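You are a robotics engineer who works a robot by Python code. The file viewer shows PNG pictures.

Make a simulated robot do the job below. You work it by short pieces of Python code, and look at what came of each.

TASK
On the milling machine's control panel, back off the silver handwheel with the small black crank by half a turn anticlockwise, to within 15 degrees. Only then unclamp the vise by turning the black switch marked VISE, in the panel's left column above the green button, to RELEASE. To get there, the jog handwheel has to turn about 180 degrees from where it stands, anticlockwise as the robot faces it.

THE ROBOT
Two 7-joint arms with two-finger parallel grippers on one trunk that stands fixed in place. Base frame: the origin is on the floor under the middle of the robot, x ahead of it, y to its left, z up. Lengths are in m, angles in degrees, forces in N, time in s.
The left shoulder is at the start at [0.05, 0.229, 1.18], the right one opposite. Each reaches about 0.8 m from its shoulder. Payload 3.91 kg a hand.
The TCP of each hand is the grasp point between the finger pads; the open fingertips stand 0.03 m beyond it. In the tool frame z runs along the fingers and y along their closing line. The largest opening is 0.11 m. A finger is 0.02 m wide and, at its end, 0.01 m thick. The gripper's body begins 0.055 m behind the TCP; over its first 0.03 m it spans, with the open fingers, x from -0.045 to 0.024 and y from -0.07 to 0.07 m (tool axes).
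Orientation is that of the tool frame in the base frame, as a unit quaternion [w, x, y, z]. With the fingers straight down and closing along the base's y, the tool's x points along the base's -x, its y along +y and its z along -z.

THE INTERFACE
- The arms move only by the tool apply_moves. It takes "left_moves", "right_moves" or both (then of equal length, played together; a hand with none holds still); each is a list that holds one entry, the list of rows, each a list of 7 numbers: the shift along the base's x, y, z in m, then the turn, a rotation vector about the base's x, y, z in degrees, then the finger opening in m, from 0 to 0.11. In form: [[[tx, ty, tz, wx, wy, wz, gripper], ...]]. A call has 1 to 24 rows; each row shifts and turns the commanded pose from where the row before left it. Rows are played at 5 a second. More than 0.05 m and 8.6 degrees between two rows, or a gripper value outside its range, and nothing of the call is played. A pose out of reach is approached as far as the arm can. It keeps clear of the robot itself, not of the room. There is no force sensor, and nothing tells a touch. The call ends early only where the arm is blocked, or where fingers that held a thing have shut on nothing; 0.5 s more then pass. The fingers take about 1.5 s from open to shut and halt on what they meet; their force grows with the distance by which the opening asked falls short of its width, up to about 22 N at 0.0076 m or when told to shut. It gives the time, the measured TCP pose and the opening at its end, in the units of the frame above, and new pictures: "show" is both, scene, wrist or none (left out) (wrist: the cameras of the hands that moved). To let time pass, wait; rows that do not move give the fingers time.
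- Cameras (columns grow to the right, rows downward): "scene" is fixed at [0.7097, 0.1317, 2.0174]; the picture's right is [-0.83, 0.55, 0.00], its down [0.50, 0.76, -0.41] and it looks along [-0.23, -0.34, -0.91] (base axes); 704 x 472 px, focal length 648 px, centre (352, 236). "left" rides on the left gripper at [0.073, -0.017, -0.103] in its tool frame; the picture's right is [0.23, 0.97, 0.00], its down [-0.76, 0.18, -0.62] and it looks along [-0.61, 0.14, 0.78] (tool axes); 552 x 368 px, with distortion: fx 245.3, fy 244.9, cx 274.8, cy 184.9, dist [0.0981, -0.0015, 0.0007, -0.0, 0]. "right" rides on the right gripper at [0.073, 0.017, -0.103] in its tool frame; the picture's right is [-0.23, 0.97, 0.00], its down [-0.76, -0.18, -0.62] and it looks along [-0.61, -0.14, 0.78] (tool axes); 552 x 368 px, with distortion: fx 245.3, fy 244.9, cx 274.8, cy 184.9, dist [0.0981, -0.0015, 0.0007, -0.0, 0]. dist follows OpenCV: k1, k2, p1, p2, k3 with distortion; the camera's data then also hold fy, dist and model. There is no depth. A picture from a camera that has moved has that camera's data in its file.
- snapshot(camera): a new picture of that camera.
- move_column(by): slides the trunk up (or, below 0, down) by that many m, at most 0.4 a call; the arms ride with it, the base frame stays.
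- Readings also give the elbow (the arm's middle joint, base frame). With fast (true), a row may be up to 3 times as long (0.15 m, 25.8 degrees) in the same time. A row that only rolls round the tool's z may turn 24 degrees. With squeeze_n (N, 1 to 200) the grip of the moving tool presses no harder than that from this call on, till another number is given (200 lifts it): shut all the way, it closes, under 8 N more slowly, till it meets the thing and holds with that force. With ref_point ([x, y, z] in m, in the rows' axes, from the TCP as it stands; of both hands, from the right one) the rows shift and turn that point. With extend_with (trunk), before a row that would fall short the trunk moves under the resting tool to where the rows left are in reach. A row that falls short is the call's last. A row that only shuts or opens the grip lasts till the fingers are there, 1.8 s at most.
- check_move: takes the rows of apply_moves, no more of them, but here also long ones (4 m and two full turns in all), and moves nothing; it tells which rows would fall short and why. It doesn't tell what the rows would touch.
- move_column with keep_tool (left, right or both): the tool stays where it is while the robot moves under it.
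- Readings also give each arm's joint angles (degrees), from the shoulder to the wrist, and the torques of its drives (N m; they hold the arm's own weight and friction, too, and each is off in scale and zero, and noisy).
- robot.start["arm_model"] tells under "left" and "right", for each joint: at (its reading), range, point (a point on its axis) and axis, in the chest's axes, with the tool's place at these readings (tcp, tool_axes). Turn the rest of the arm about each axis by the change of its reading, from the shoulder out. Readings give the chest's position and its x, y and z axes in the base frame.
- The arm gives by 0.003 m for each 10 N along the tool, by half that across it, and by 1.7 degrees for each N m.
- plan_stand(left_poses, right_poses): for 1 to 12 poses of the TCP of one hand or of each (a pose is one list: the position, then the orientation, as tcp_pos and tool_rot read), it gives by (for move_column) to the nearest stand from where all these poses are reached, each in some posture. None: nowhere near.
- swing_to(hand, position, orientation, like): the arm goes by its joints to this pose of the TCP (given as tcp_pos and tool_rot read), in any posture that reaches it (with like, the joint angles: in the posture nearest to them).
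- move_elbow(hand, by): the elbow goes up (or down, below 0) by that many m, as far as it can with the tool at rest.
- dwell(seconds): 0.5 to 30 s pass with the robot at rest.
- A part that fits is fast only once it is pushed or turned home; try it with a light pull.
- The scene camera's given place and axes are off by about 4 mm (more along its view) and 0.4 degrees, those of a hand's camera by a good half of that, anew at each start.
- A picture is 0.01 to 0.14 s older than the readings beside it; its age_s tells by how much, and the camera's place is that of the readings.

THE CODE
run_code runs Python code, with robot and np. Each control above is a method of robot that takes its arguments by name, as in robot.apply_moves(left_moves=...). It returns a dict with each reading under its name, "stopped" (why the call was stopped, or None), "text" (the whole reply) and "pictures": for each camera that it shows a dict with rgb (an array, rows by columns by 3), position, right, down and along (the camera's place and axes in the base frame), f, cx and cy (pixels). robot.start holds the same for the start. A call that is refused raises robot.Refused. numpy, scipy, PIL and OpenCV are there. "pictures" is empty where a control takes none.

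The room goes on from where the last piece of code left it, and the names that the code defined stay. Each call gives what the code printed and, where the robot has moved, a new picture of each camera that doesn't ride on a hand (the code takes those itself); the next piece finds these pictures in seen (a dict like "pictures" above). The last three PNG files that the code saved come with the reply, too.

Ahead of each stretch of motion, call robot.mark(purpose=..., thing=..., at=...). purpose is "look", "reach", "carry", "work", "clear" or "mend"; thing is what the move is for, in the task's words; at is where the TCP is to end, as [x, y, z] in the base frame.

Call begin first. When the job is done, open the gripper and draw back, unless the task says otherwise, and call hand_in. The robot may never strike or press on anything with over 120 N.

Request:
begin()

```text
The code runs in /workdir/runs/start0.
time_s: 0.0
left_tcp_pos: [0.4035, 0.1005, 1.3883]
left_tool_rot: [0.0, 0.0, 1.0, 0.0]
left_opening: 0.1102
left_joint angles: [149.0, 13.9, -111.3, 59.6, -37.8, 115.2, -133.3]
left_joint torques: [11.11, 0.9, 5.41, -3.11, -0.04, -0.02, -0.05]
left_elbow: [0.2144, 0.2854, 1.4373]
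right_tcp_pos: [0.3803, -0.271, 1.4067]
right_tool_rot: [0.0, 0.0, 1.0, 0.0]
right_opening: 0.1102
right_joint angles: [167.2, 25.9, -143.2, 66.1, -31.5, 115.2, -159.5]
right_joint torques: [11.05, -3.67, 3.37, -2.92, -0.03, -0.03, 0.08]
right_elbow: [0.1291, -0.356, 1.4545]
trunk travel left (down, up): [-0.4, 0.103]
chest position: [0.001, -0.0003, 1.1809]
chest axes: [[1.0, 0.0, 0.0], [0.0, 1.0, 0.0], [0.0, 0.0, 1.0]]
at 0 s; pictures: scene
```

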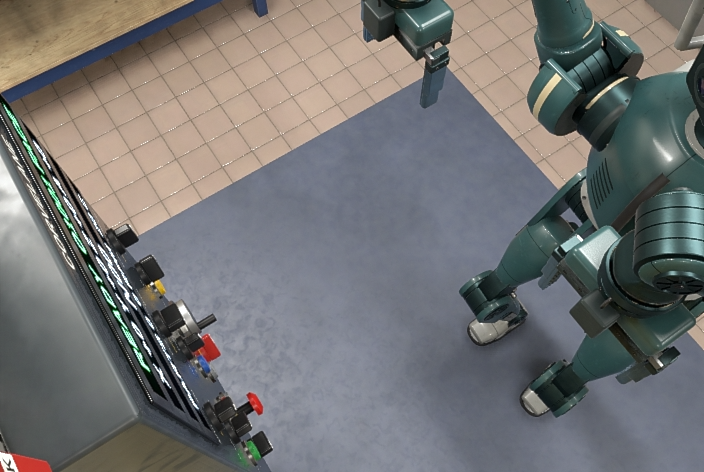

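```python
from PIL import Image
import json
print(robot.start.keys())
print(robot.start['arm_model'])
P={}
for c in ['scene','left','right']:
    r=robot.snapshot(camera=c)
    p=r['pictures'][c]; P[c]=p
    print(c,{k:v for k,v in p.items() if k!='rgb'})
    im=Image.fromarray(p['rgb']); 
    im.resize((im.width*2,im.height*2),Image.LANCZOS).save(f'{c}0.png')
```

```text
dict_keys(['stopped', 'text', 'time_s', 'left_tcp_pos', 'left_tool_rot', 'left_opening', 'left_joint angles', 'left_joint torques', 'left_elbow', 'right_tcp_pos', 'right_tool_rot', 'right_opening', 'right_joint angles', 'right_joint torques', 'right_elbow', 'trunk travel left (down, up)', 'chest position', 'chest axes', 'pictures', 'arm_model'])
{'left': {'at': [148.98, 13.88, -111.25, 59.58, -37.81, 115.16, -133.29], 'range': [[-66.0, 170.0], [-23.0, 147.0], [-147.0, 147.0], [2.0, 144.0], [-164.0, 164.0], [-115.0, 115.0], [-172.0, 172.0]], 'point': [[0.05, 0.1646, 0.0], [0.05, 0.229, 0.0], [0.0965, 0.2513, 0.0774], [0.2136, 0.2853, 0.258], [0.2775, 0.2353, 0.3131], [0.4041, 0.1009, 0.3999], [0.4041, 0.1009, 0.3449]], 'axis': [[0.0, -1.0, 0.0], [-0.857, 0.0, 0.5153], [-0.5003, -0.2399, -0.832], [0.7539, 0.3519, -0.5548], [-0.6206, 0.6588, -0.4254], [0.7279, 0.6857, 0.0], [-0.0001, 0.0002, 1.0]], 'slides': [False, False, False, False, False, False, False], 'tcp': [0.4041, 0.1009, 0.2099], 'tool_axes': [[-1.0, 0.0, -0.0001], [0.0, 1.0, -0.0002], [0.0001, -0.0002, -1.0]]}, 'right': {'at': [167.19, 25.88, -143.18, 66.13, -31.55, 115.16, -159.48], 'range': [[-66.0, 170.0], [-23.0, 147.0], [-147.0, 147.0], [2.0, 144.0], [-164.0, 164.0], [-115.0, 115.0], [-172.0, 172.0]], 'point': [[0.05, -0.1646, 0.0], [0.05, -0.229, 0.0], [0.0685, -0.2696, 0.0816], [0.1286, -0.3535, 0.2735], [0.2068, -0.3355, 0.3298], [0.3798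, -0.271, 0.4167], [0.3798, -0.2709, 0.3617]], 'axis': [[0.0, -1.0, 0.0], [0.9751, 0.0, -0.2217], [0.1994, -0.4365, 0.8773], [-0.5069, 0.7203, 0.4736], [0.8476, 0.3164, 0.4259], [-0.3499, 0.9368, 0.0003], [0.0007, 0.0005, -1.0]], 'slides': [False, False, False, False, False, False, False], 'tcp': [0.3799, -0.2709, 0.2267], 'tool_axes': [[-1.0, 0.0007, -0.0007], [0.0007, 1.0, 0.0005], [0.0007, 0.0005, -1.0]]}}
scene {'position': array([0.7097, 0.1317, 2.0174]), 'right': array([-0.8339,  0.552 ,  0.    ]), 'down': array([ 0.5033,  0.7604, -0.4104]), 'along': array([-0.2265, -0.3422, -0.9119]), 'f': 648.4, 'cx': 352.0, 'cy': 236.0, 'age_s': 0.024}
left {'position': array([0.3294, 0.0836, 1.4929]), 'right': array([-2.275e-01,  9.737e-01, -6.000e-04]), 'down': array([0.7615, 0.1783, 0.6231]), 'along': array([ 0.6069,  0.1414, -0.7821]), 'f': 245.3, 'cx': 274.8, 'cy': 184.9, 'fy': 244.9, 'dist': array([ 0.0981, -0.0015,  0.0007, -0.    ,  0.    ]), 'model': 'radial', 'age_s': 0.056}
right {'position': array([ 0.3061, -0.2536,  1.51  ]), 'right': array([ 2.290e-01,  9.734e-01, -3.000e-04]), 'down': array([ 0.7611, -0.1789,  0.6235]), 'along': array([ 0.6069, -0.143 , -0.7818]), 'f': 245.3, 'cx': 274.8, 'cy': 184.9, 'fy': 244.9, 'dist': array([ 0.0981, -0.0015,  0.0007, -0.    ,  0.    ]), 'model': 'radial', 'age_s': 0.041}
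at 0 s; pictures: scene0.png, left0.png, right0.png
```

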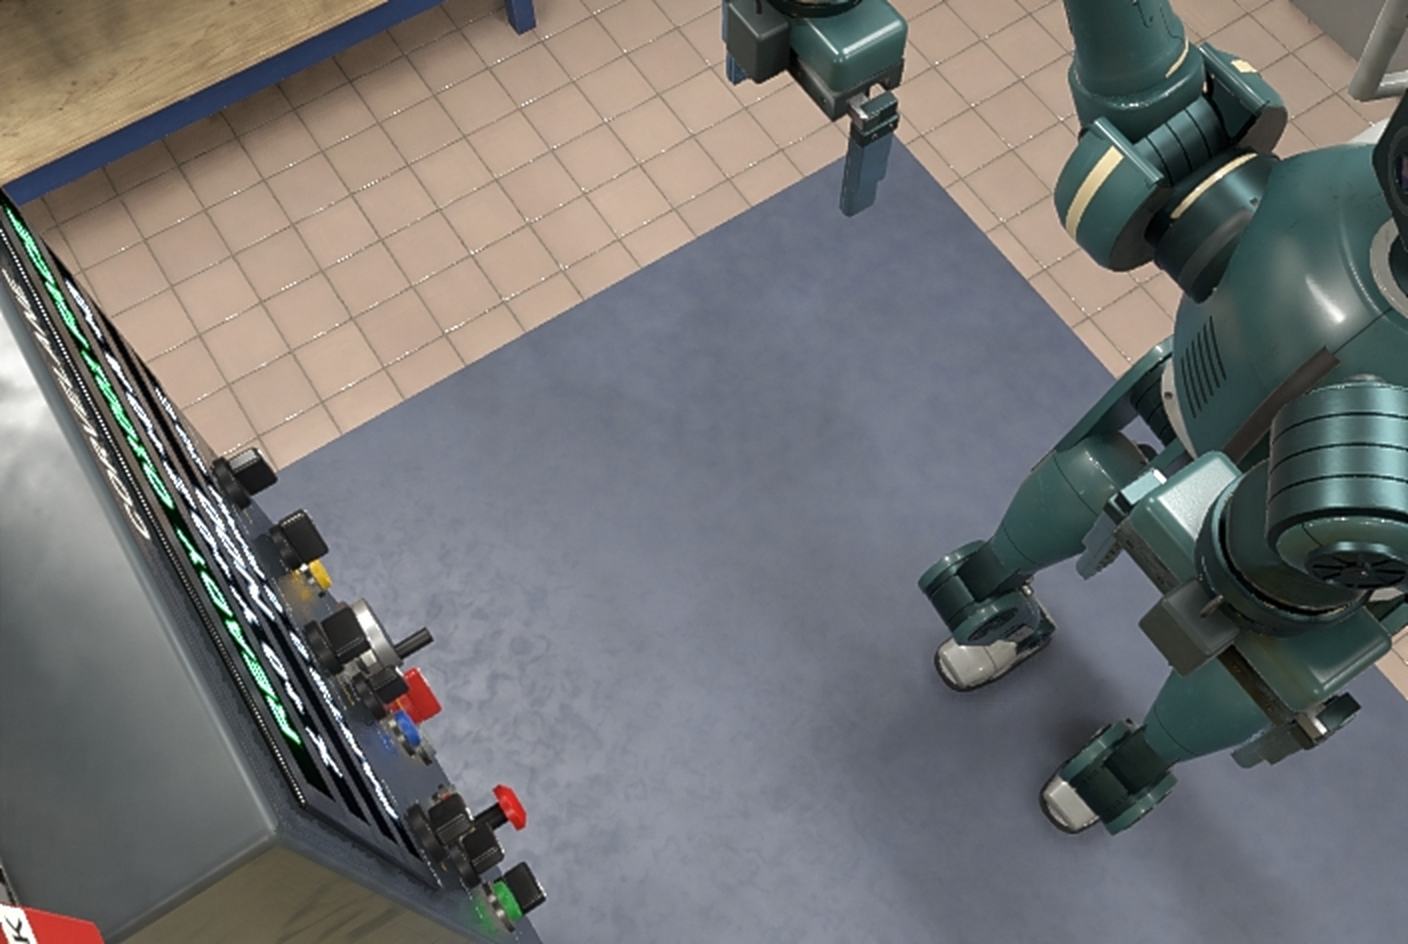

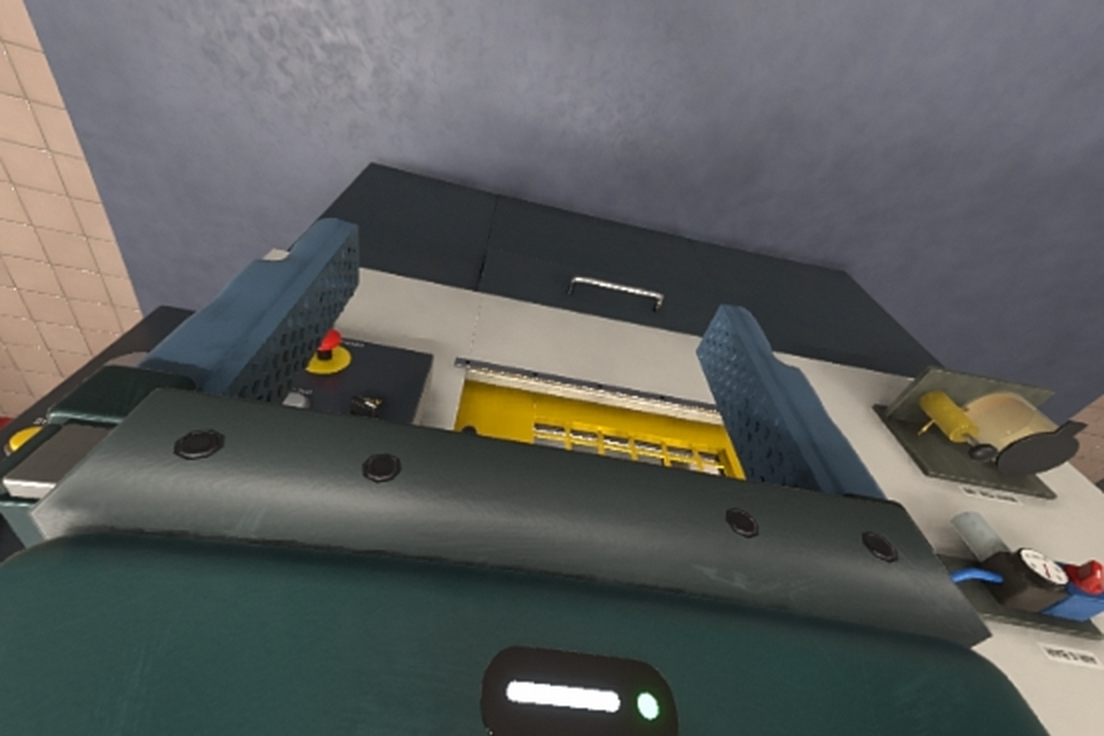

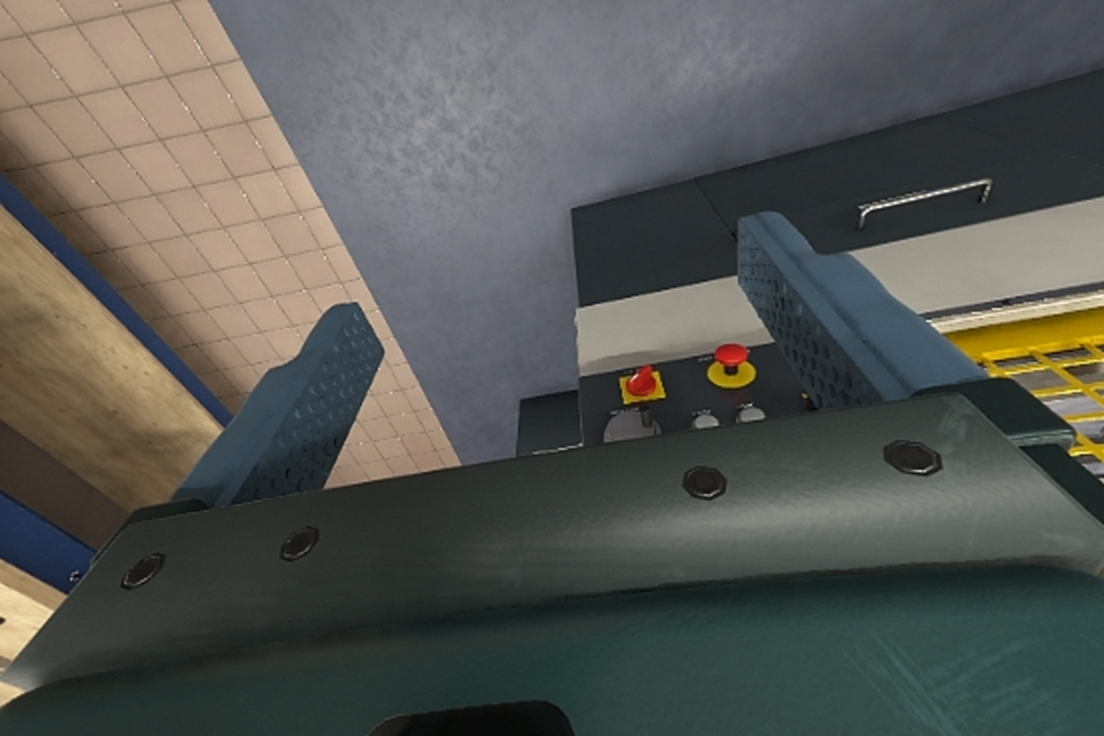

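```python
import cv2
from scipy.spatial.transform import Rotation as Rot
np.set_printoptions(precision=4,suppress=True)
def ray(p,u,v):
    if 'dist' in p:
        K=np.array([[p['f'],0,p['cx']],[0,p['fy'],p['cy']],[0,0,1]])
        x,y=cv2.undistortPoints(np.array([[[u,v]]],float),K,np.array(p['dist'],float))[0,0]
    else:
        x,y=(u-p['cx'])/p['f'],(v-p['cy'])/p['f']
    d=p['right']*x+p['down']*y+p['along']
    return np.array(p['position']),d/np.linalg.norm(d)
def proj(p,X):
    X=np.atleast_2d(X)-p['position']
    c=np.stack([X@p['right'],X@p['down'],X@p['along']],1)
    K=np.array([[p['f'],0,p['cx']],[0,p.get('fy',p['f']),p['cy']],[0,0,1]])
    return cv2.projectPoints(c,np.zeros(3),np.zeros(3),K,np.array(p.get('dist',np.zeros(5)),float))[0][:,0]
def tri(obs):
    A=np.zeros((3,3));b=np.zeros(3)
    for p,u,v in obs:
        o,d=ray(p,u,v);M=np.eye(3)-np.outer(d,d);A+=M;b+=M@o
    X=np.linalg.solve(A,b)
    return X,[ (proj(p,X)[0]-[u,v]).round(1) for p,u,v in obs]
def crop(p,x0,y0,x1,y1,s,name,rot=False):
    im=Image.fromarray(p['rgb']).crop((x0,y0,x1,y1)).resize(((x1-x0)*s,(y1-y0)*s),Image.BICUBIC)
    if rot: im=im.rotate(180)
    im.save(name)
print(tri([(P['scene'],255,403),(P['left'],165.5,169.5),(P['right'],365.5,176.5)]))
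print(tri([(P['scene'],214.5,317),(P['right'],323,206)]))
crop(P['scene'],90,210,290,472,5,'a.png')
crop(P['right'],280,160,420,240,8,'b.png')
```

```text
(array([ 0.7419, -0.1044,  0.979 ]), [array([-2.8,  0. ]), array([-1.2, -0.4]), array([ 1.9, -1.4])])
(array([ 0.725 , -0.2292,  1.0798]), [array([-3.5, -2.5]), array([ 2.1, -1.7])])
at 0 s; pictures: a.png, b.png
```

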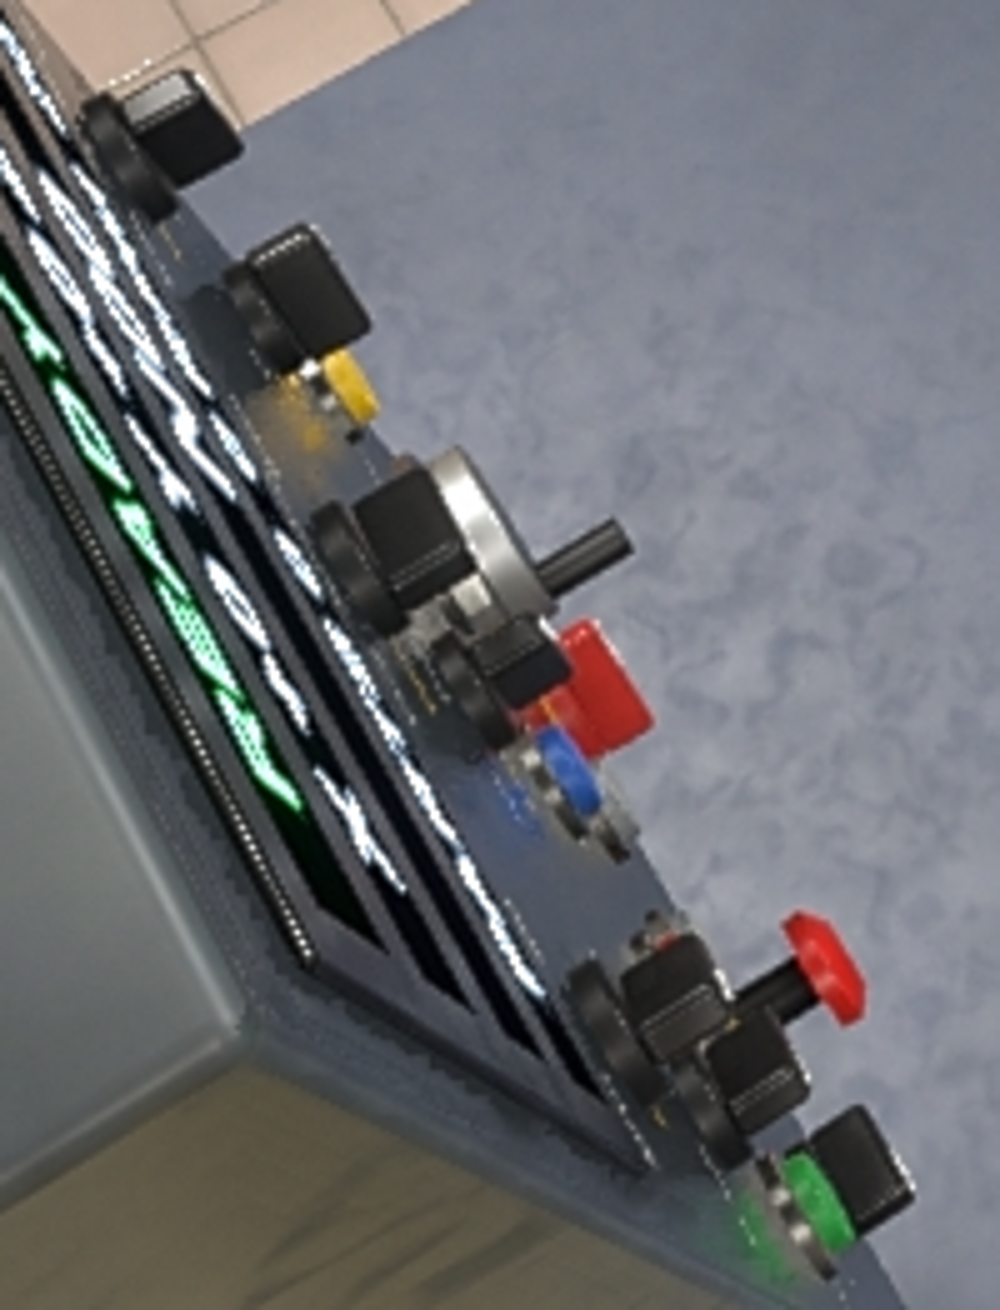

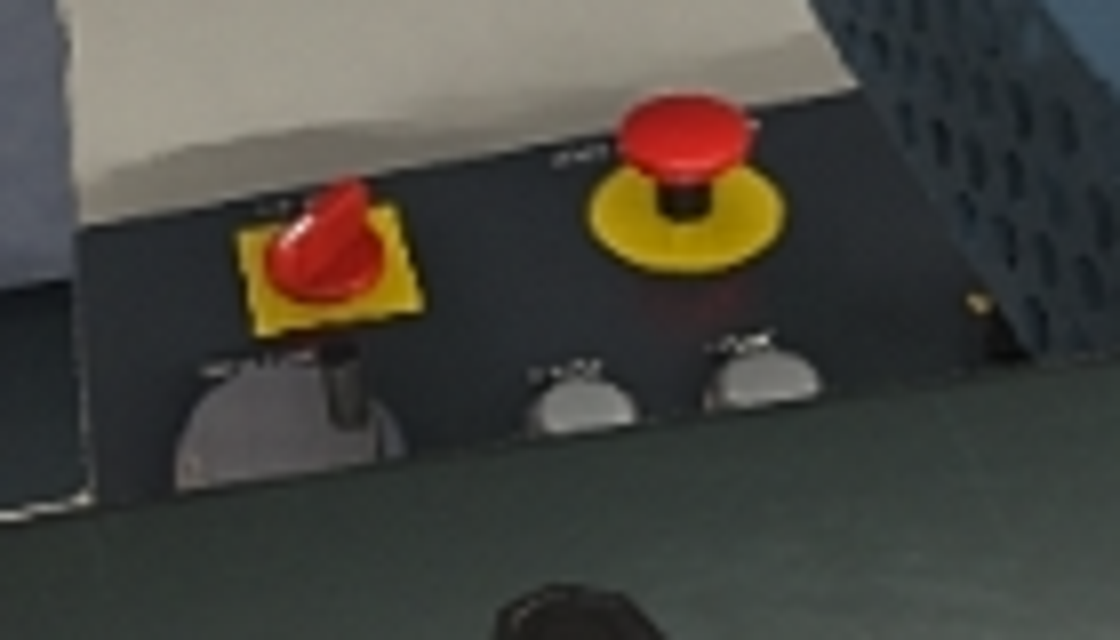

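```python
def hit(p,u,v,ax,val):
    o,d=ray(p,u,v);return o+d*(val-o[ax])/d[ax]
print('low switch',tri([(P['scene'],268,440),(P['left'],183.5,200)]))
print('yellow disc',tri([(P['left'],163,180),(P['right'],366,186)]))
print('base corner',tri([(P['left'],186,81.5),(P['right'],286,104.5)]), hit(P['left'],186,81.5,2,0),hit(P['left'],422,135,2,0),hit(P['right'],286,104.5,2,0),hit(P['right'],551,34,2,0))
for n,(u,v) in dict(top=(232,406),vise=(248,420),green=(255,450)).items():
    print(n,hit(P['scene'],u,v,1,-0.03))
print('wheel',hit(P['right'],316,219,0,0.755),hit(P['right'],302,220,0,0.755),hit(P['right'],331,216,0,0.755),hit(P['right'],323.5,212,0,0.755))
AM=robot.start['arm_model']['right']
def fk(q,chest=np.array([0.001,0,1.181])):
    T=np.eye(4);pts=[]
    for i in range(7):
        a=np.array(AM['axis'][i],float);a/=np.linalg.norm(a);p=np.array(AM['point'][i])
        pts.append(T[:3,:3]@p+T[:3,3]+chest)
        R=Rot.from_rotvec(a*np.radians(q[i]-AM['at'][i])).as_matrix()
        M=np.eye(4);M[:3,:3]=R;M[:3,3]=p-R@p;T=T@M
    return T[:3,:3]@np.array(AM['tcp'])+T[:3,3]+chest, T[:3,:3]@np.array(AM['tool_axes']).T,pts
from scipy.optimize import least_squares
rng=np.array(AM['range'])
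def ik(pos,R,q0,w=1e-4,j3=None):
    def f(q):
        p,Rr,_=fk(q)
        e=[(p-pos)*10,Rot.from_matrix(Rr@R.T).as_rotvec(),w*(q-q0)]
        if j3 is not None:e.append([0.01*(q[2]-j3)])
        return np.concatenate(e)
    s=least_squares(f,np.clip(q0,rng[:,0]+.1,rng[:,1]-.1),bounds=(rng[:,0],rng[:,1]))
    return s.x,np.linalg.norm(s.fun[:6])
def Rface(a):
    # fingers along +x, tool x (camera side) at angle a as the robot sees it (0 right, 90 up)
    x=np.array([0,-np.cos(np.radians(a)),np.sin(np.radians(a))]);z=np.array([1.,0,0])
    return np.stack([x,np.cross(z,x),z],1)
def quat(R):
    q=Rot.from_matrix(R).as_quat();return [float(q[3]),*map(float,q[:3])]
def Rq(q): return Rot.from_quat([*q[1:],q[0]]).as_matrix()
for j3 in [-140,-110,-80,-50,-20]:
    for pos,a in [([0.55,-0.22,1.24],90),([0.72,-0.23,1.08],55),([0.74,-0.03,1.24],180)]:
        q,e=ik(np.array(pos),Rface(a),np.array([90,20,j3,60,0,30,-90-a-j3]),j3=j3)
        print(j3,a,q.round(0),round(e,4),fk(q)[2][3].round(3))
```

```text
low switch (array([ 0.7456, -0.0295,  1.0724]), [array([-0.9, -1.9]), array([1.4, 0.2])])
yellow disc (array([ 0.7777, -0.1085,  0.9801]), [array([0. , 0.1]), array([-0. , -0.1])])
base corner (array([ 0.877 , -0.3168, -0.0179]), [array([-0. ,  0.5]), array([-0.1, -0.5])]) [ 0.8675 -0.3116  0.    ] [0.8658 1.189  0.    ] [ 0.8733 -0.3162  0.    ] [0.8683 0.9952 0.    ]
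top [ 0.7492 -0.03    1.3445]
vise [ 0.7474 -0.03    1.2438]
green [ 0.7696 -0.03    1.043 ]
wheel [ 0.755  -0.2566  1.0941] [ 0.755  -0.2905  1.0903] [ 0.755  -0.2203  1.0919] [ 0.755  -0.2356  1.0749]
-140 90 [ 143.   47. -140.  126.   12.  -61.  -64.] 0.0001 [ 0.196 -0.448  1.347]
-140 55 [ 107.   28. -140.   81.  -12.  -50.   -4.] 0.0001 [ 0.322 -0.365  1.25 ]
-140 180 [ 122.   -2. -140.   63.   32.  -44. -149.] 0.0001 [ 0.322 -0.203  1.331]
-110 90 [ 118.   58. -110.  126.   12.  -65.  -85.] 0.0001 [ 0.213 -0.482  1.26 ]
-110 55 [  91.   38. -110.   81.  -16.  -46.  -28.] 0.0001 [ 0.306 -0.406  1.177]
-110 180 [ 108.    8. -110.   63.   18.  -51. -171.] 0.0001 [ 0.348 -0.251  1.269]
-80 90 [  92.   59.  -80.  126.   12.  -67. -100.] 0.0001 [ 0.227 -0.485  1.191]
-80 55 [ 72.  40. -80.  81. -18. -41. -49.] 0.0001 [ 0.291 -0.411  1.105]
-80 180 [  96.   10.  -92.   64.   -1.  -53. -172.] 0.1402 [ 0.358 -0.262  1.21 ]
-50 90 [  67.   52.  -50.  126.   10.  -70. -117.] 0.0001 [ 0.241 -0.465  1.113]
-50 55 [ 54.  33. -50.  81. -17. -36. -74.] 0.0001 [ 0.276 -0.383  1.032]
-50 180 [  82.    7.  -72.   61.  -24.  -50. -172.] 0.303 [ 0.359 -0.25   1.143]
-20 90 [  45.   29.  -20.  126.    5.  -74. -147.] 0.0001 [ 0.259 -0.373  1.002]
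-20 55 [  41.   16.  -20.   81.  -10.  -31. -112.] 0.0001 [ 0.262 -0.308  0.968]
-20 180 [  62.  -15.  -20.   50.  -90.  -28. -172.] 0.4779 [ 0.324 -0.142  1.06 ]
at 0 s; pictures: none, as the robot has not moved
```

```python
q0=np.array(robot.start['right_joint angles'])
pos1=np.array([0.57,-0.24,1.22])
q1,e=ik(pos1,Rface(90),np.array([118,58,-110,126,12,-65,-85.]),j3=-105);print(q1,e)
for t in np.linspace(0,1,11):
    p,R,pts=fk(q0+(q1-q0)*t);print(round(t,1),p.round(3),R[:,2].round(2),pts[5].round(3),pts[3].round(3))
for a in [30,0,-20]:
  for j3 in [-130,-110,-90]:
    q,e=ik(np.array([0.725,-0.272,1.11]),Rface(a+180),np.array([90,20,j3,60,0,-30,-150]),j3=j3);print(a,j3,q.round(0),round(e,4))
def ortho(p,x,y0,y1,z0,z1,s,name=None):
    ys=np.arange(y0,y1,-s);zs=np.arange(z1,z0,-s)
    Y,Z=np.meshgrid(ys,zs)
    uv=proj(p,np.stack([np.full(Y.size,x),Y.ravel(),Z.ravel()],1)).reshape(*Y.shape,2).astype(np.float32)
    im=cv2.remap(p['rgb'],uv[...,0],uv[...,1],cv2.INTER_CUBIC)
    if name: Image.fromarray(im).save(name)
    return im
ortho(P['scene'],0.776,0.05,-0.36,1.3,1.75,0.0006,'a.png');
```

```text
[ 109.6431   60.5175 -105.0013  121.8572    7.4617  -59.8795  -86.395 ] 8.997845300382271e-06
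0.0 [ 0.381 -0.271  1.408] [ 0.  0. -1.] [ 0.381 -0.271  1.598] [ 0.13  -0.354  1.454]
0.1 [ 0.434 -0.227  1.364] [ 0.11  0.21 -0.97] [ 0.414 -0.267  1.549] [ 0.153 -0.37   1.438]
0.2 [ 0.473 -0.18   1.333] [ 0.19  0.43 -0.88] [ 0.437 -0.262  1.5  ] [ 0.174 -0.385  1.419]
0.3 [ 0.502 -0.137  1.314] [ 0.27  0.63 -0.73] [ 0.451 -0.257  1.452] [ 0.192 -0.4    1.398]
0.4 [ 0.524 -0.105  1.307] [ 0.36  0.77 -0.53] [ 0.457 -0.252  1.408] [ 0.206 -0.415  1.375]
0.5 [ 0.544 -0.09   1.306] [ 0.46  0.83 -0.32] [ 0.456 -0.247  1.366] [ 0.217 -0.429  1.351]
0.6 [ 0.562 -0.093  1.305] [ 0.6   0.79 -0.13] [ 0.449 -0.243  1.329] [ 0.223 -0.443  1.326]
0.7 [ 0.577 -0.113  1.298] [0.74 0.68 0.01] [ 0.437 -0.241  1.295] [ 0.226 -0.455  1.301]
0.8 [ 0.586 -0.147  1.281] [0.87 0.49 0.08] [ 0.421 -0.24   1.266] [ 0.225 -0.467  1.277]
0.9 [ 0.585 -0.191  1.255] [0.96 0.26 0.07] [ 0.402 -0.239  1.241] [ 0.22  -0.479  1.254]
1.0 [ 0.57 -0.24  1.22] [ 1. -0. -0.] [ 0.38 -0.24  1.22] [ 0.212 -0.489  1.233]
30 -130 [ 106.   38. -130.   81.  -15.  -42. -168.] 0.0
30 -110 [  96.   43. -114.   80.  -23.  -39. -172.] 0.0719
30 -90 [  84.   45.  -98.   78.  -35.  -34. -172.] 0.1619
0 -130 [ 106.   38. -130.   81.  -15.  -42. -138.] 0.0
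0 -110 [  94.   43. -110.   81.  -15.  -39. -154.] 0.0
0 -90 [  82.   45.  -90.   81.  -14.  -37. -169.] 0.0
-20 -130 [ 106.   38. -130.   81.  -15.  -42. -118.] 0.0
-20 -110 [  94.   43. -110.   81.  -15.  -39. -134.] 0.0
-20 -90 [  82.   45.  -90.   81.  -14.  -37. -149.] 0.0
at 0 s; pictures: a.png
```

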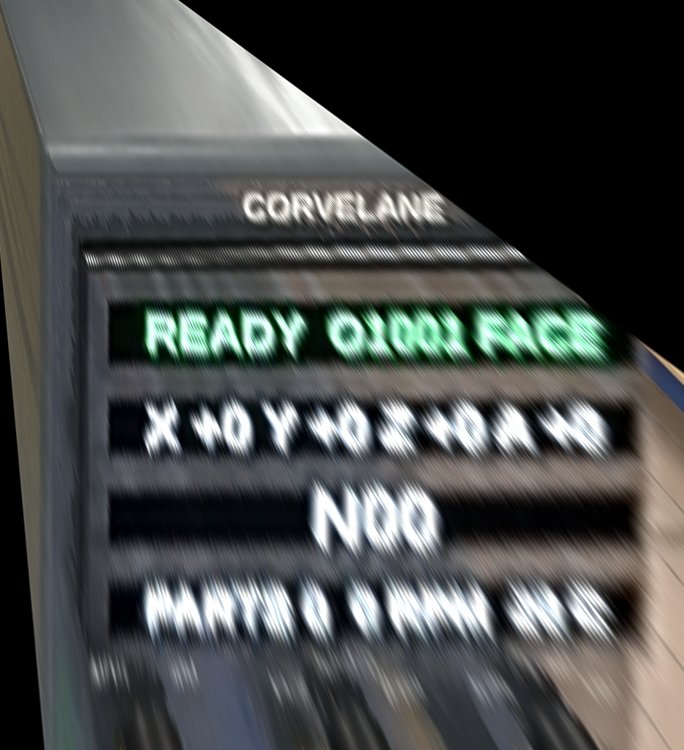

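```python
robot.mark(purpose="reach",thing="silver handwheel's black crank",at=[0.725,-0.236,1.075])
r=robot.swing_to(hand='right',position=pos1.tolist(),orientation=quat(Rface(90)),like=q1.tolist())
print(r['text'])
r=robot.snapshot(camera='right');V1=r['pictures']['right']
crop(V1,0,0,552,368,2,'a.png')
ortho(V1,0.778,0.03,-0.34,0.93,1.33,0.0004,'b.png');
```

```text
time_s: 4.4
left_tcp_pos: [0.4035, 0.1006, 1.3883]
left_tool_rot: [0.0, 0.0, 1.0, 0.0]
left_opening: 0.1102
left_joint angles: [149.0, 14.0, -111.3, 59.8, -37.8, 115.0, -133.2]
left_joint torques: [10.98, 0.79, 5.46, -3.07, -0.05, -0.02, -0.06]
left_elbow: [0.2148, 0.2866, 1.4378]
right_tcp_pos: [0.5702, -0.2401, 1.2214]
right_tool_rot: [0.0, 0.707, 0.002, 0.707]
right_opening: 0.1102
right_joint angles: [107.3, 60.8, -102.2, 121.7, 7.5, -59.7, -88.0]
right_joint torques: [15.02, -1.78, 7.34, -0.88, -0.99, 0.01, 0.04]
right_elbow: [0.2102, -0.4882, 1.2279]
trunk travel left (down, up): [-0.4, 0.103]
chest position: [0.0009, -0.0003, 1.1795]
chest axes: [[1.0, 0.0, 0.0], [0.0, 1.0, 0.0], [0.0, 0.0, 1.0]]
at 4 s; pictures: scene, a.png, b.png
```

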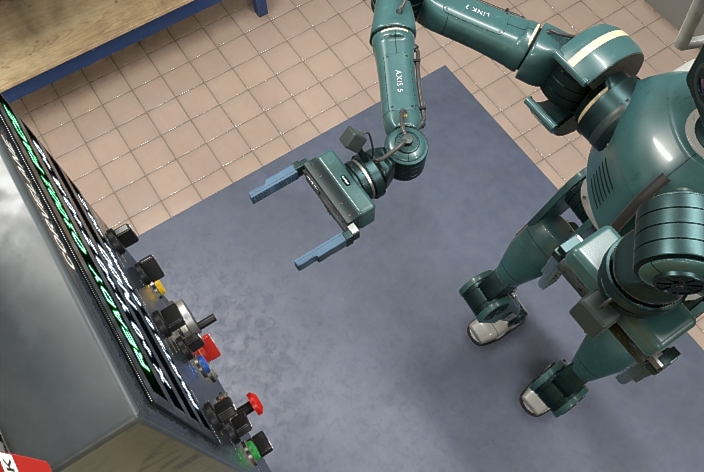

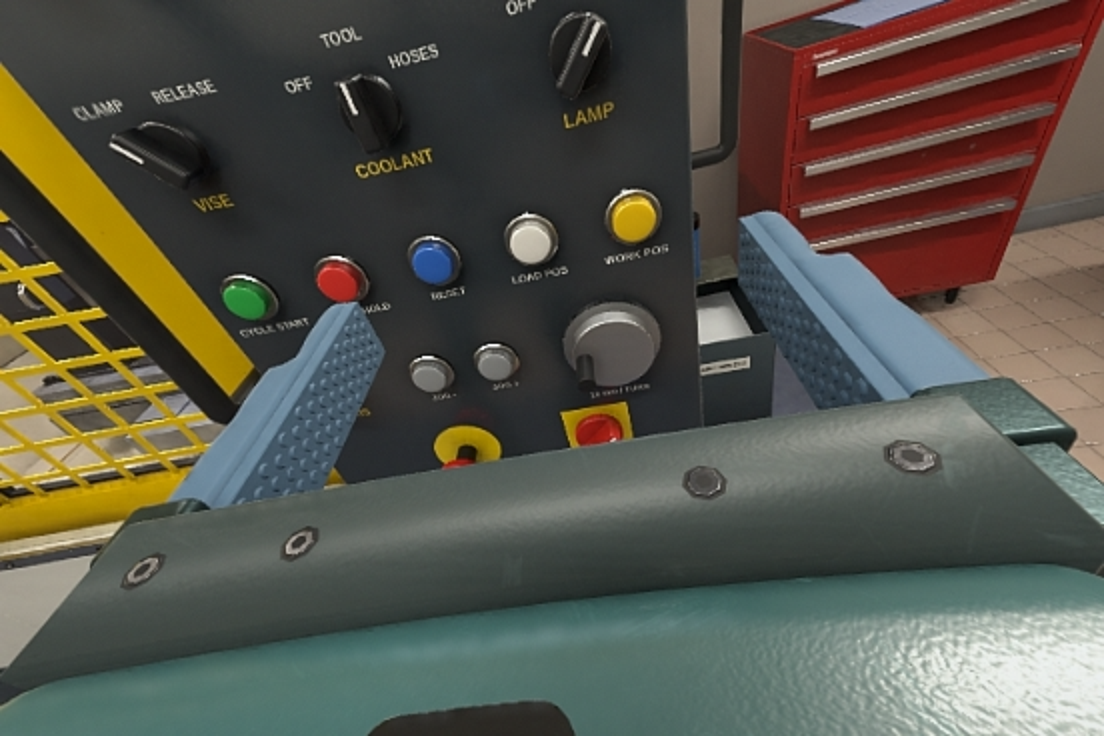

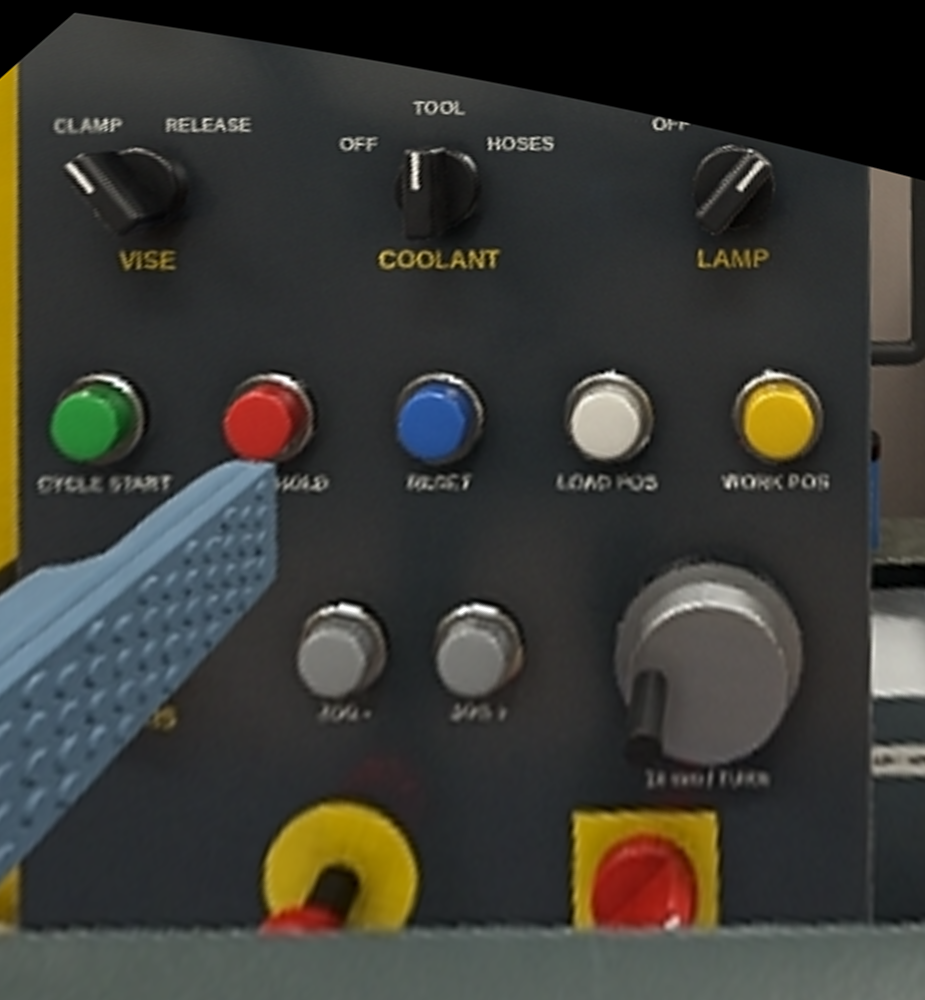

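```python
def avg(cam,n=6):
    ps=[robot.snapshot(camera=cam)['pictures'][cam] for _ in range(n)]
    p=dict(ps[-1]);p['rgb']=np.mean([q['rgb'] for q in ps],0).round().astype(np.uint8);return p
V1=avg('right');S1=avg('scene')
print({k:v for k,v in V1.items() if k!='rgb'})
crop(V1,270,140,350,230,12,'a.png')
crop(S1,150,285,230,365,12,'b.png')
crop(P['right'],290,170,390,230,12,'c.png')
```

```text
{'position': array([ 0.4667, -0.2567,  1.2933]), 'right': array([ 0.0019, -0.9751, -0.222 ]), 'down': array([-0.6224,  0.1725, -0.7635]), 'along': array([ 0.7826,  0.1397, -0.6066]), 'f': 245.3, 'cx': 274.8, 'cy': 184.9, 'fy': 244.9, 'dist': array([ 0.0981, -0.0015,  0.0007, -0.    ,  0.    ]), 'model': 'radial', 'age_s': 0.041}
at 4 s; pictures: a.png, b.png, c.png
```

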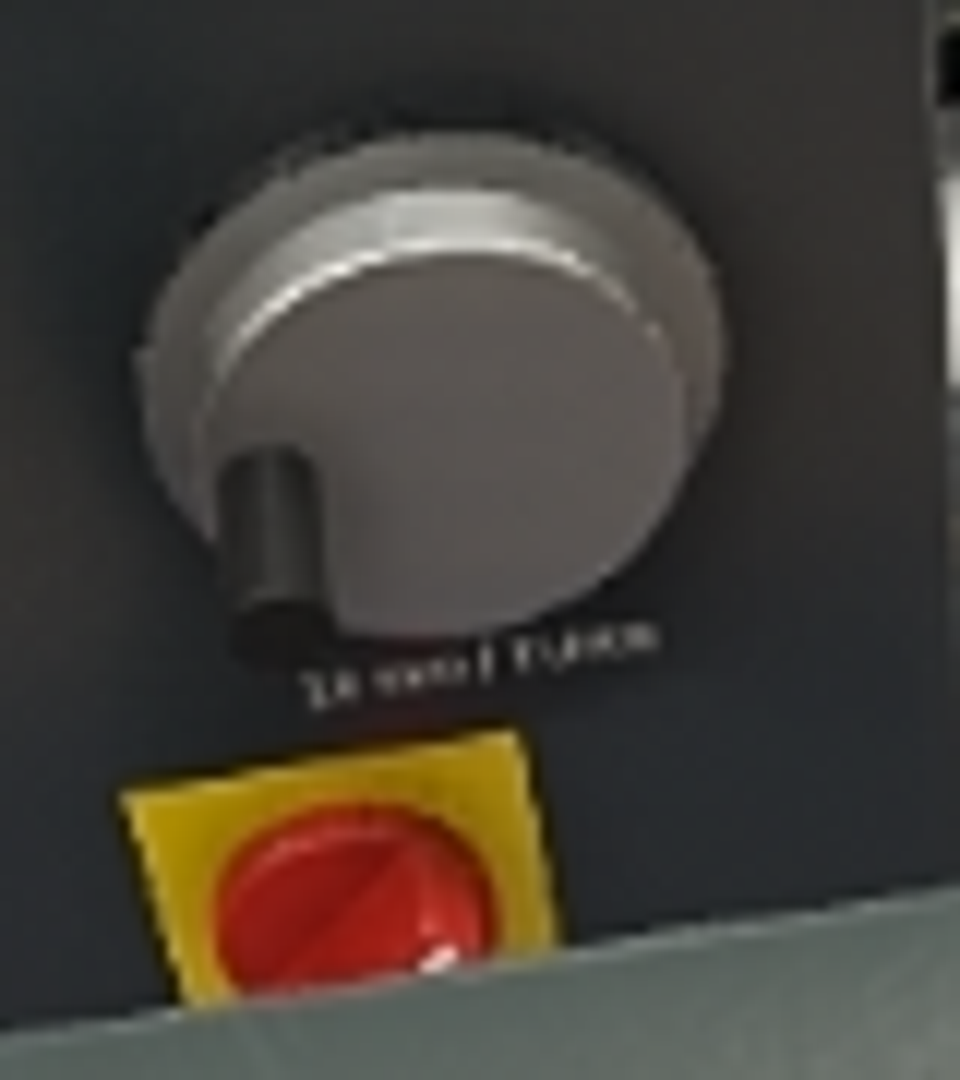

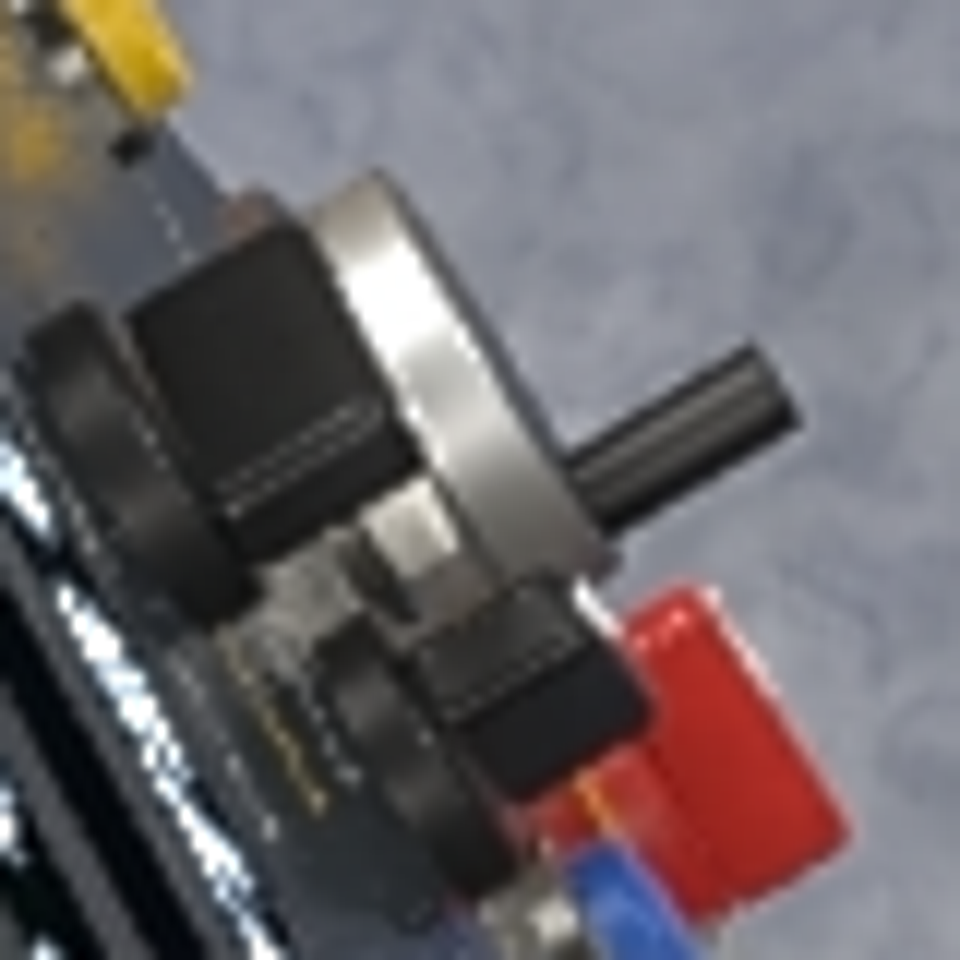

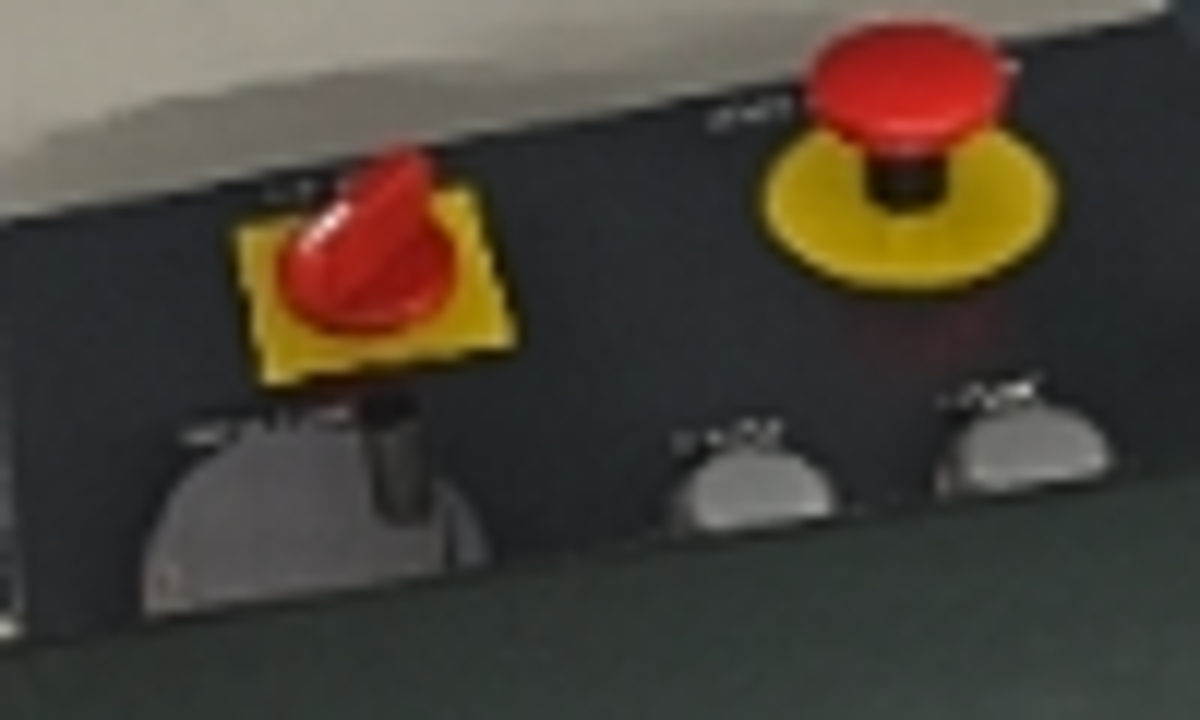

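```python
def px(x0,y0,s,u,v): return x0+u/s-.5,y0+v/s-.5
A=lambda u,v:(V1,*px(270,140,12,u,v));B=lambda u,v:(S1,*px(150,285,12,u,v));C=lambda u,v:(P['right'],*px(290,170,12,u,v))
print('tip',tri([A(280,637),B(777,385),C(388,408)]))
print('tip',tri([A(280,637),B(777,385)]))
print('foot',tri([A(270,480),B(587,497),C(402,505)]))
print('foot',tri([A(270,480),B(587,497)]))
print('corner',tri([A(118,795),C(518,346)]),tri([A(518,730),C(262,386)]))
def circ(pts):
    pts=np.array(pts)[:,1:];M=np.c_[2*pts,np.ones(len(pts))];s=np.linalg.lstsq(M,(pts**2).sum(1),rcond=None)[0]
    r=np.sqrt(s[2]+s[0]**2+s[1]**2);return s[:2],r,np.std(np.linalg.norm(pts-s[:2],axis=1))
for x in [0.745,0.75,0.755,0.76]:
    print(x,circ([hit(*A(u,v),0,x) for u,v in [(205,420),(250,325),(350,265),(480,245),(590,272),(665,345),(688,430),(650,535),(560,605),(420,638)]]),hit(*A(270,480),0,x))
```

```text
tip (array([ 0.7246, -0.2316,  1.0733]), [array([-0. ,  0.8]), array([-2.9, -2.2]), array([ 1.8, -1. ])])
tip (array([ 0.7238, -0.2292,  1.0734]), [array([-1.8,  1.5]), array([-1.7, -1.2])])
foot (array([ 0.7515, -0.2319,  1.0749]), [array([-0.2,  1.2]), array([-3.2, -2.5]), array([ 1.8, -0.8])])
foot (array([ 0.7507, -0.2293,  1.0753]), [array([-2. ,  1.6]), array([-1.9, -1.5])])
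corner (array([ 0.7663, -0.2024,  1.0178]), [array([ 0.8, -0.9]), array([ 0.5, -0.6])]) (array([ 0.7815, -0.2587,  1.0023]), [array([ 1.2, -0.4]), array([ 0.8, -0.2])])
0.745 (array([-0.2534,  1.0816]), np.float64(0.02874132006946722), np.float64(0.0002610192105533806)) [ 0.745  -0.2331  1.0818]
0.75 (array([-0.2534,  1.0778]), np.float64(0.029257693049525975), np.float64(0.0002657087400279003)) [ 0.75   -0.2327  1.078 ]
0.755 (array([-0.2533,  1.074 ]), np.float64(0.029774066029544872), np.float64(0.00027039826950245413)) [ 0.755  -0.2322  1.0742]
0.76 (array([-0.2533,  1.0702]), np.float64(0.03029043900960292), np.float64(0.00027508779897697825)) [ 0.76   -0.2318  1.0704]
at 4 s; pictures: none, as the robot has not moved
```

```python
cmd=dict(p=pos1.copy(),R=Rface(90),g=0.11)
def prof(n):
    if n<4: return np.ones(n)/n
    w=np.ones(n);w[0]=w[-1]=0.5;return w/w.sum()
def seg(p0,R0,g0,p1,R1,g1,step=0.03,ang=8.4,nmin=1):
    d=np.array(p1)-p0;rv=np.degrees(Rot.from_matrix(R1@R0.T).as_rotvec())
    n=nmin
    while prof(n).max()*np.linalg.norm(d)>step or prof(n).max()*np.linalg.norm(rv)>ang:n+=1
    w=prof(n);c=np.cumsum(w)
    return [[*map(float,d*w[i]),*map(float,rv*w[i]),float(np.clip(g0+(g1-g0)*c[i],0,0.11))] for i in range(n)]
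def show(r):
    print('stopped',r['stopped'],'t',r['time_s'])
    for k in ['right_tcp_pos','right_tool_rot','right_opening','right_joint angles','right_joint torques','right_elbow','chest position']:print(k,r[k])
    R=Rq(r['right_tool_rot']);print('a',np.degrees(np.arctan2(R[2,0],-R[1,0])),'z',R[:,2])
def play(rows,**k):
    r=robot.apply_moves(right_moves=[rows],**k)
    for w in rows:
        cmd['p']=cmd['p']+w[:3];cmd['R']=Rot.from_rotvec(np.radians(w[3:6])).as_matrix()@cmd['R'];cmd['g']=w[6]
    show(r);return r
rows=seg(cmd['p'],cmd['R'],0.11,[0.675,-0.232,1.075],Rface(0),0.045)
print(len(rows),robot.check_move(right_moves=[rows])['text'])
r=play(rows)
V2=avg('right');S2=avg('scene')
crop(V2,0,0,552,368,2,'a.png')
```

```text
12 every row is in reach
stopped None t 7.2
right_tcp_pos [0.6735, -0.2312, 1.0753]
right_tool_rot [0.501, -0.499, 0.5, -0.5]
right_opening 0.0447
right_joint angles [67.9, 45.5, -78.1, 93.5, -18.8, -46.9, 4.6]
right_joint torques [19.65, 2.7, 7.69, 1.39, -0.97, -0.2, 0.06]
right_elbow [0.2665, -0.4371, 1.0985]
chest position [-0.0002, 0.0006, 1.1799]
a -0.11459140623778266 z [ 1.    -0.     0.002]
at 7 s; pictures: scene, a.png
```

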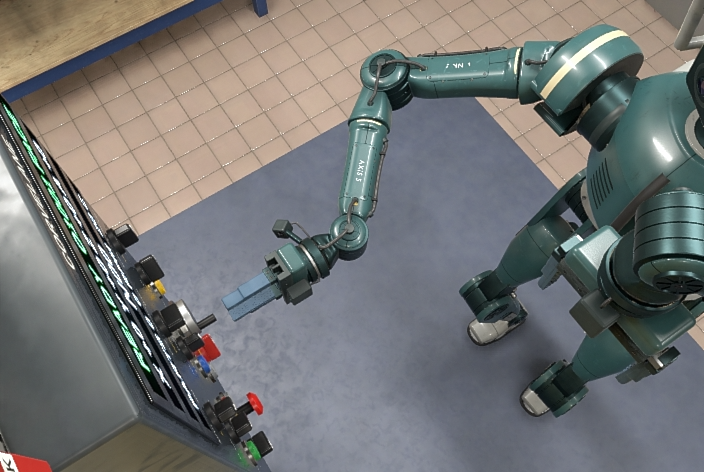

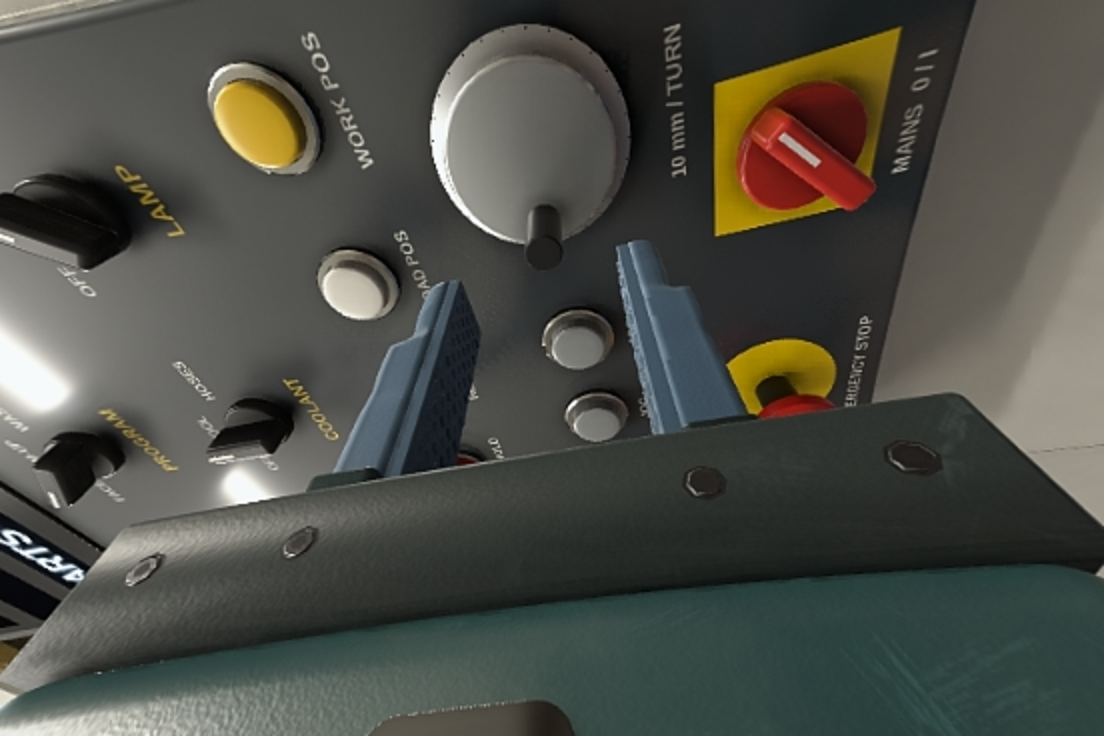

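```python
crop(V2,200,0,350,180,7,'a.png')
crop(V2,330,0,480,130,7,'b.png')
o1=ortho(V1,0.778,-0.12,-0.33,0.94,1.24,0.0003);o2=ortho(V2,0.778,-0.12,-0.33,0.94,1.24,0.0003)
Image.fromarray(np.hstack([o1,o2])).save('c.png')
```

```text
at 7 s; pictures: a.png, b.png, c.png
```

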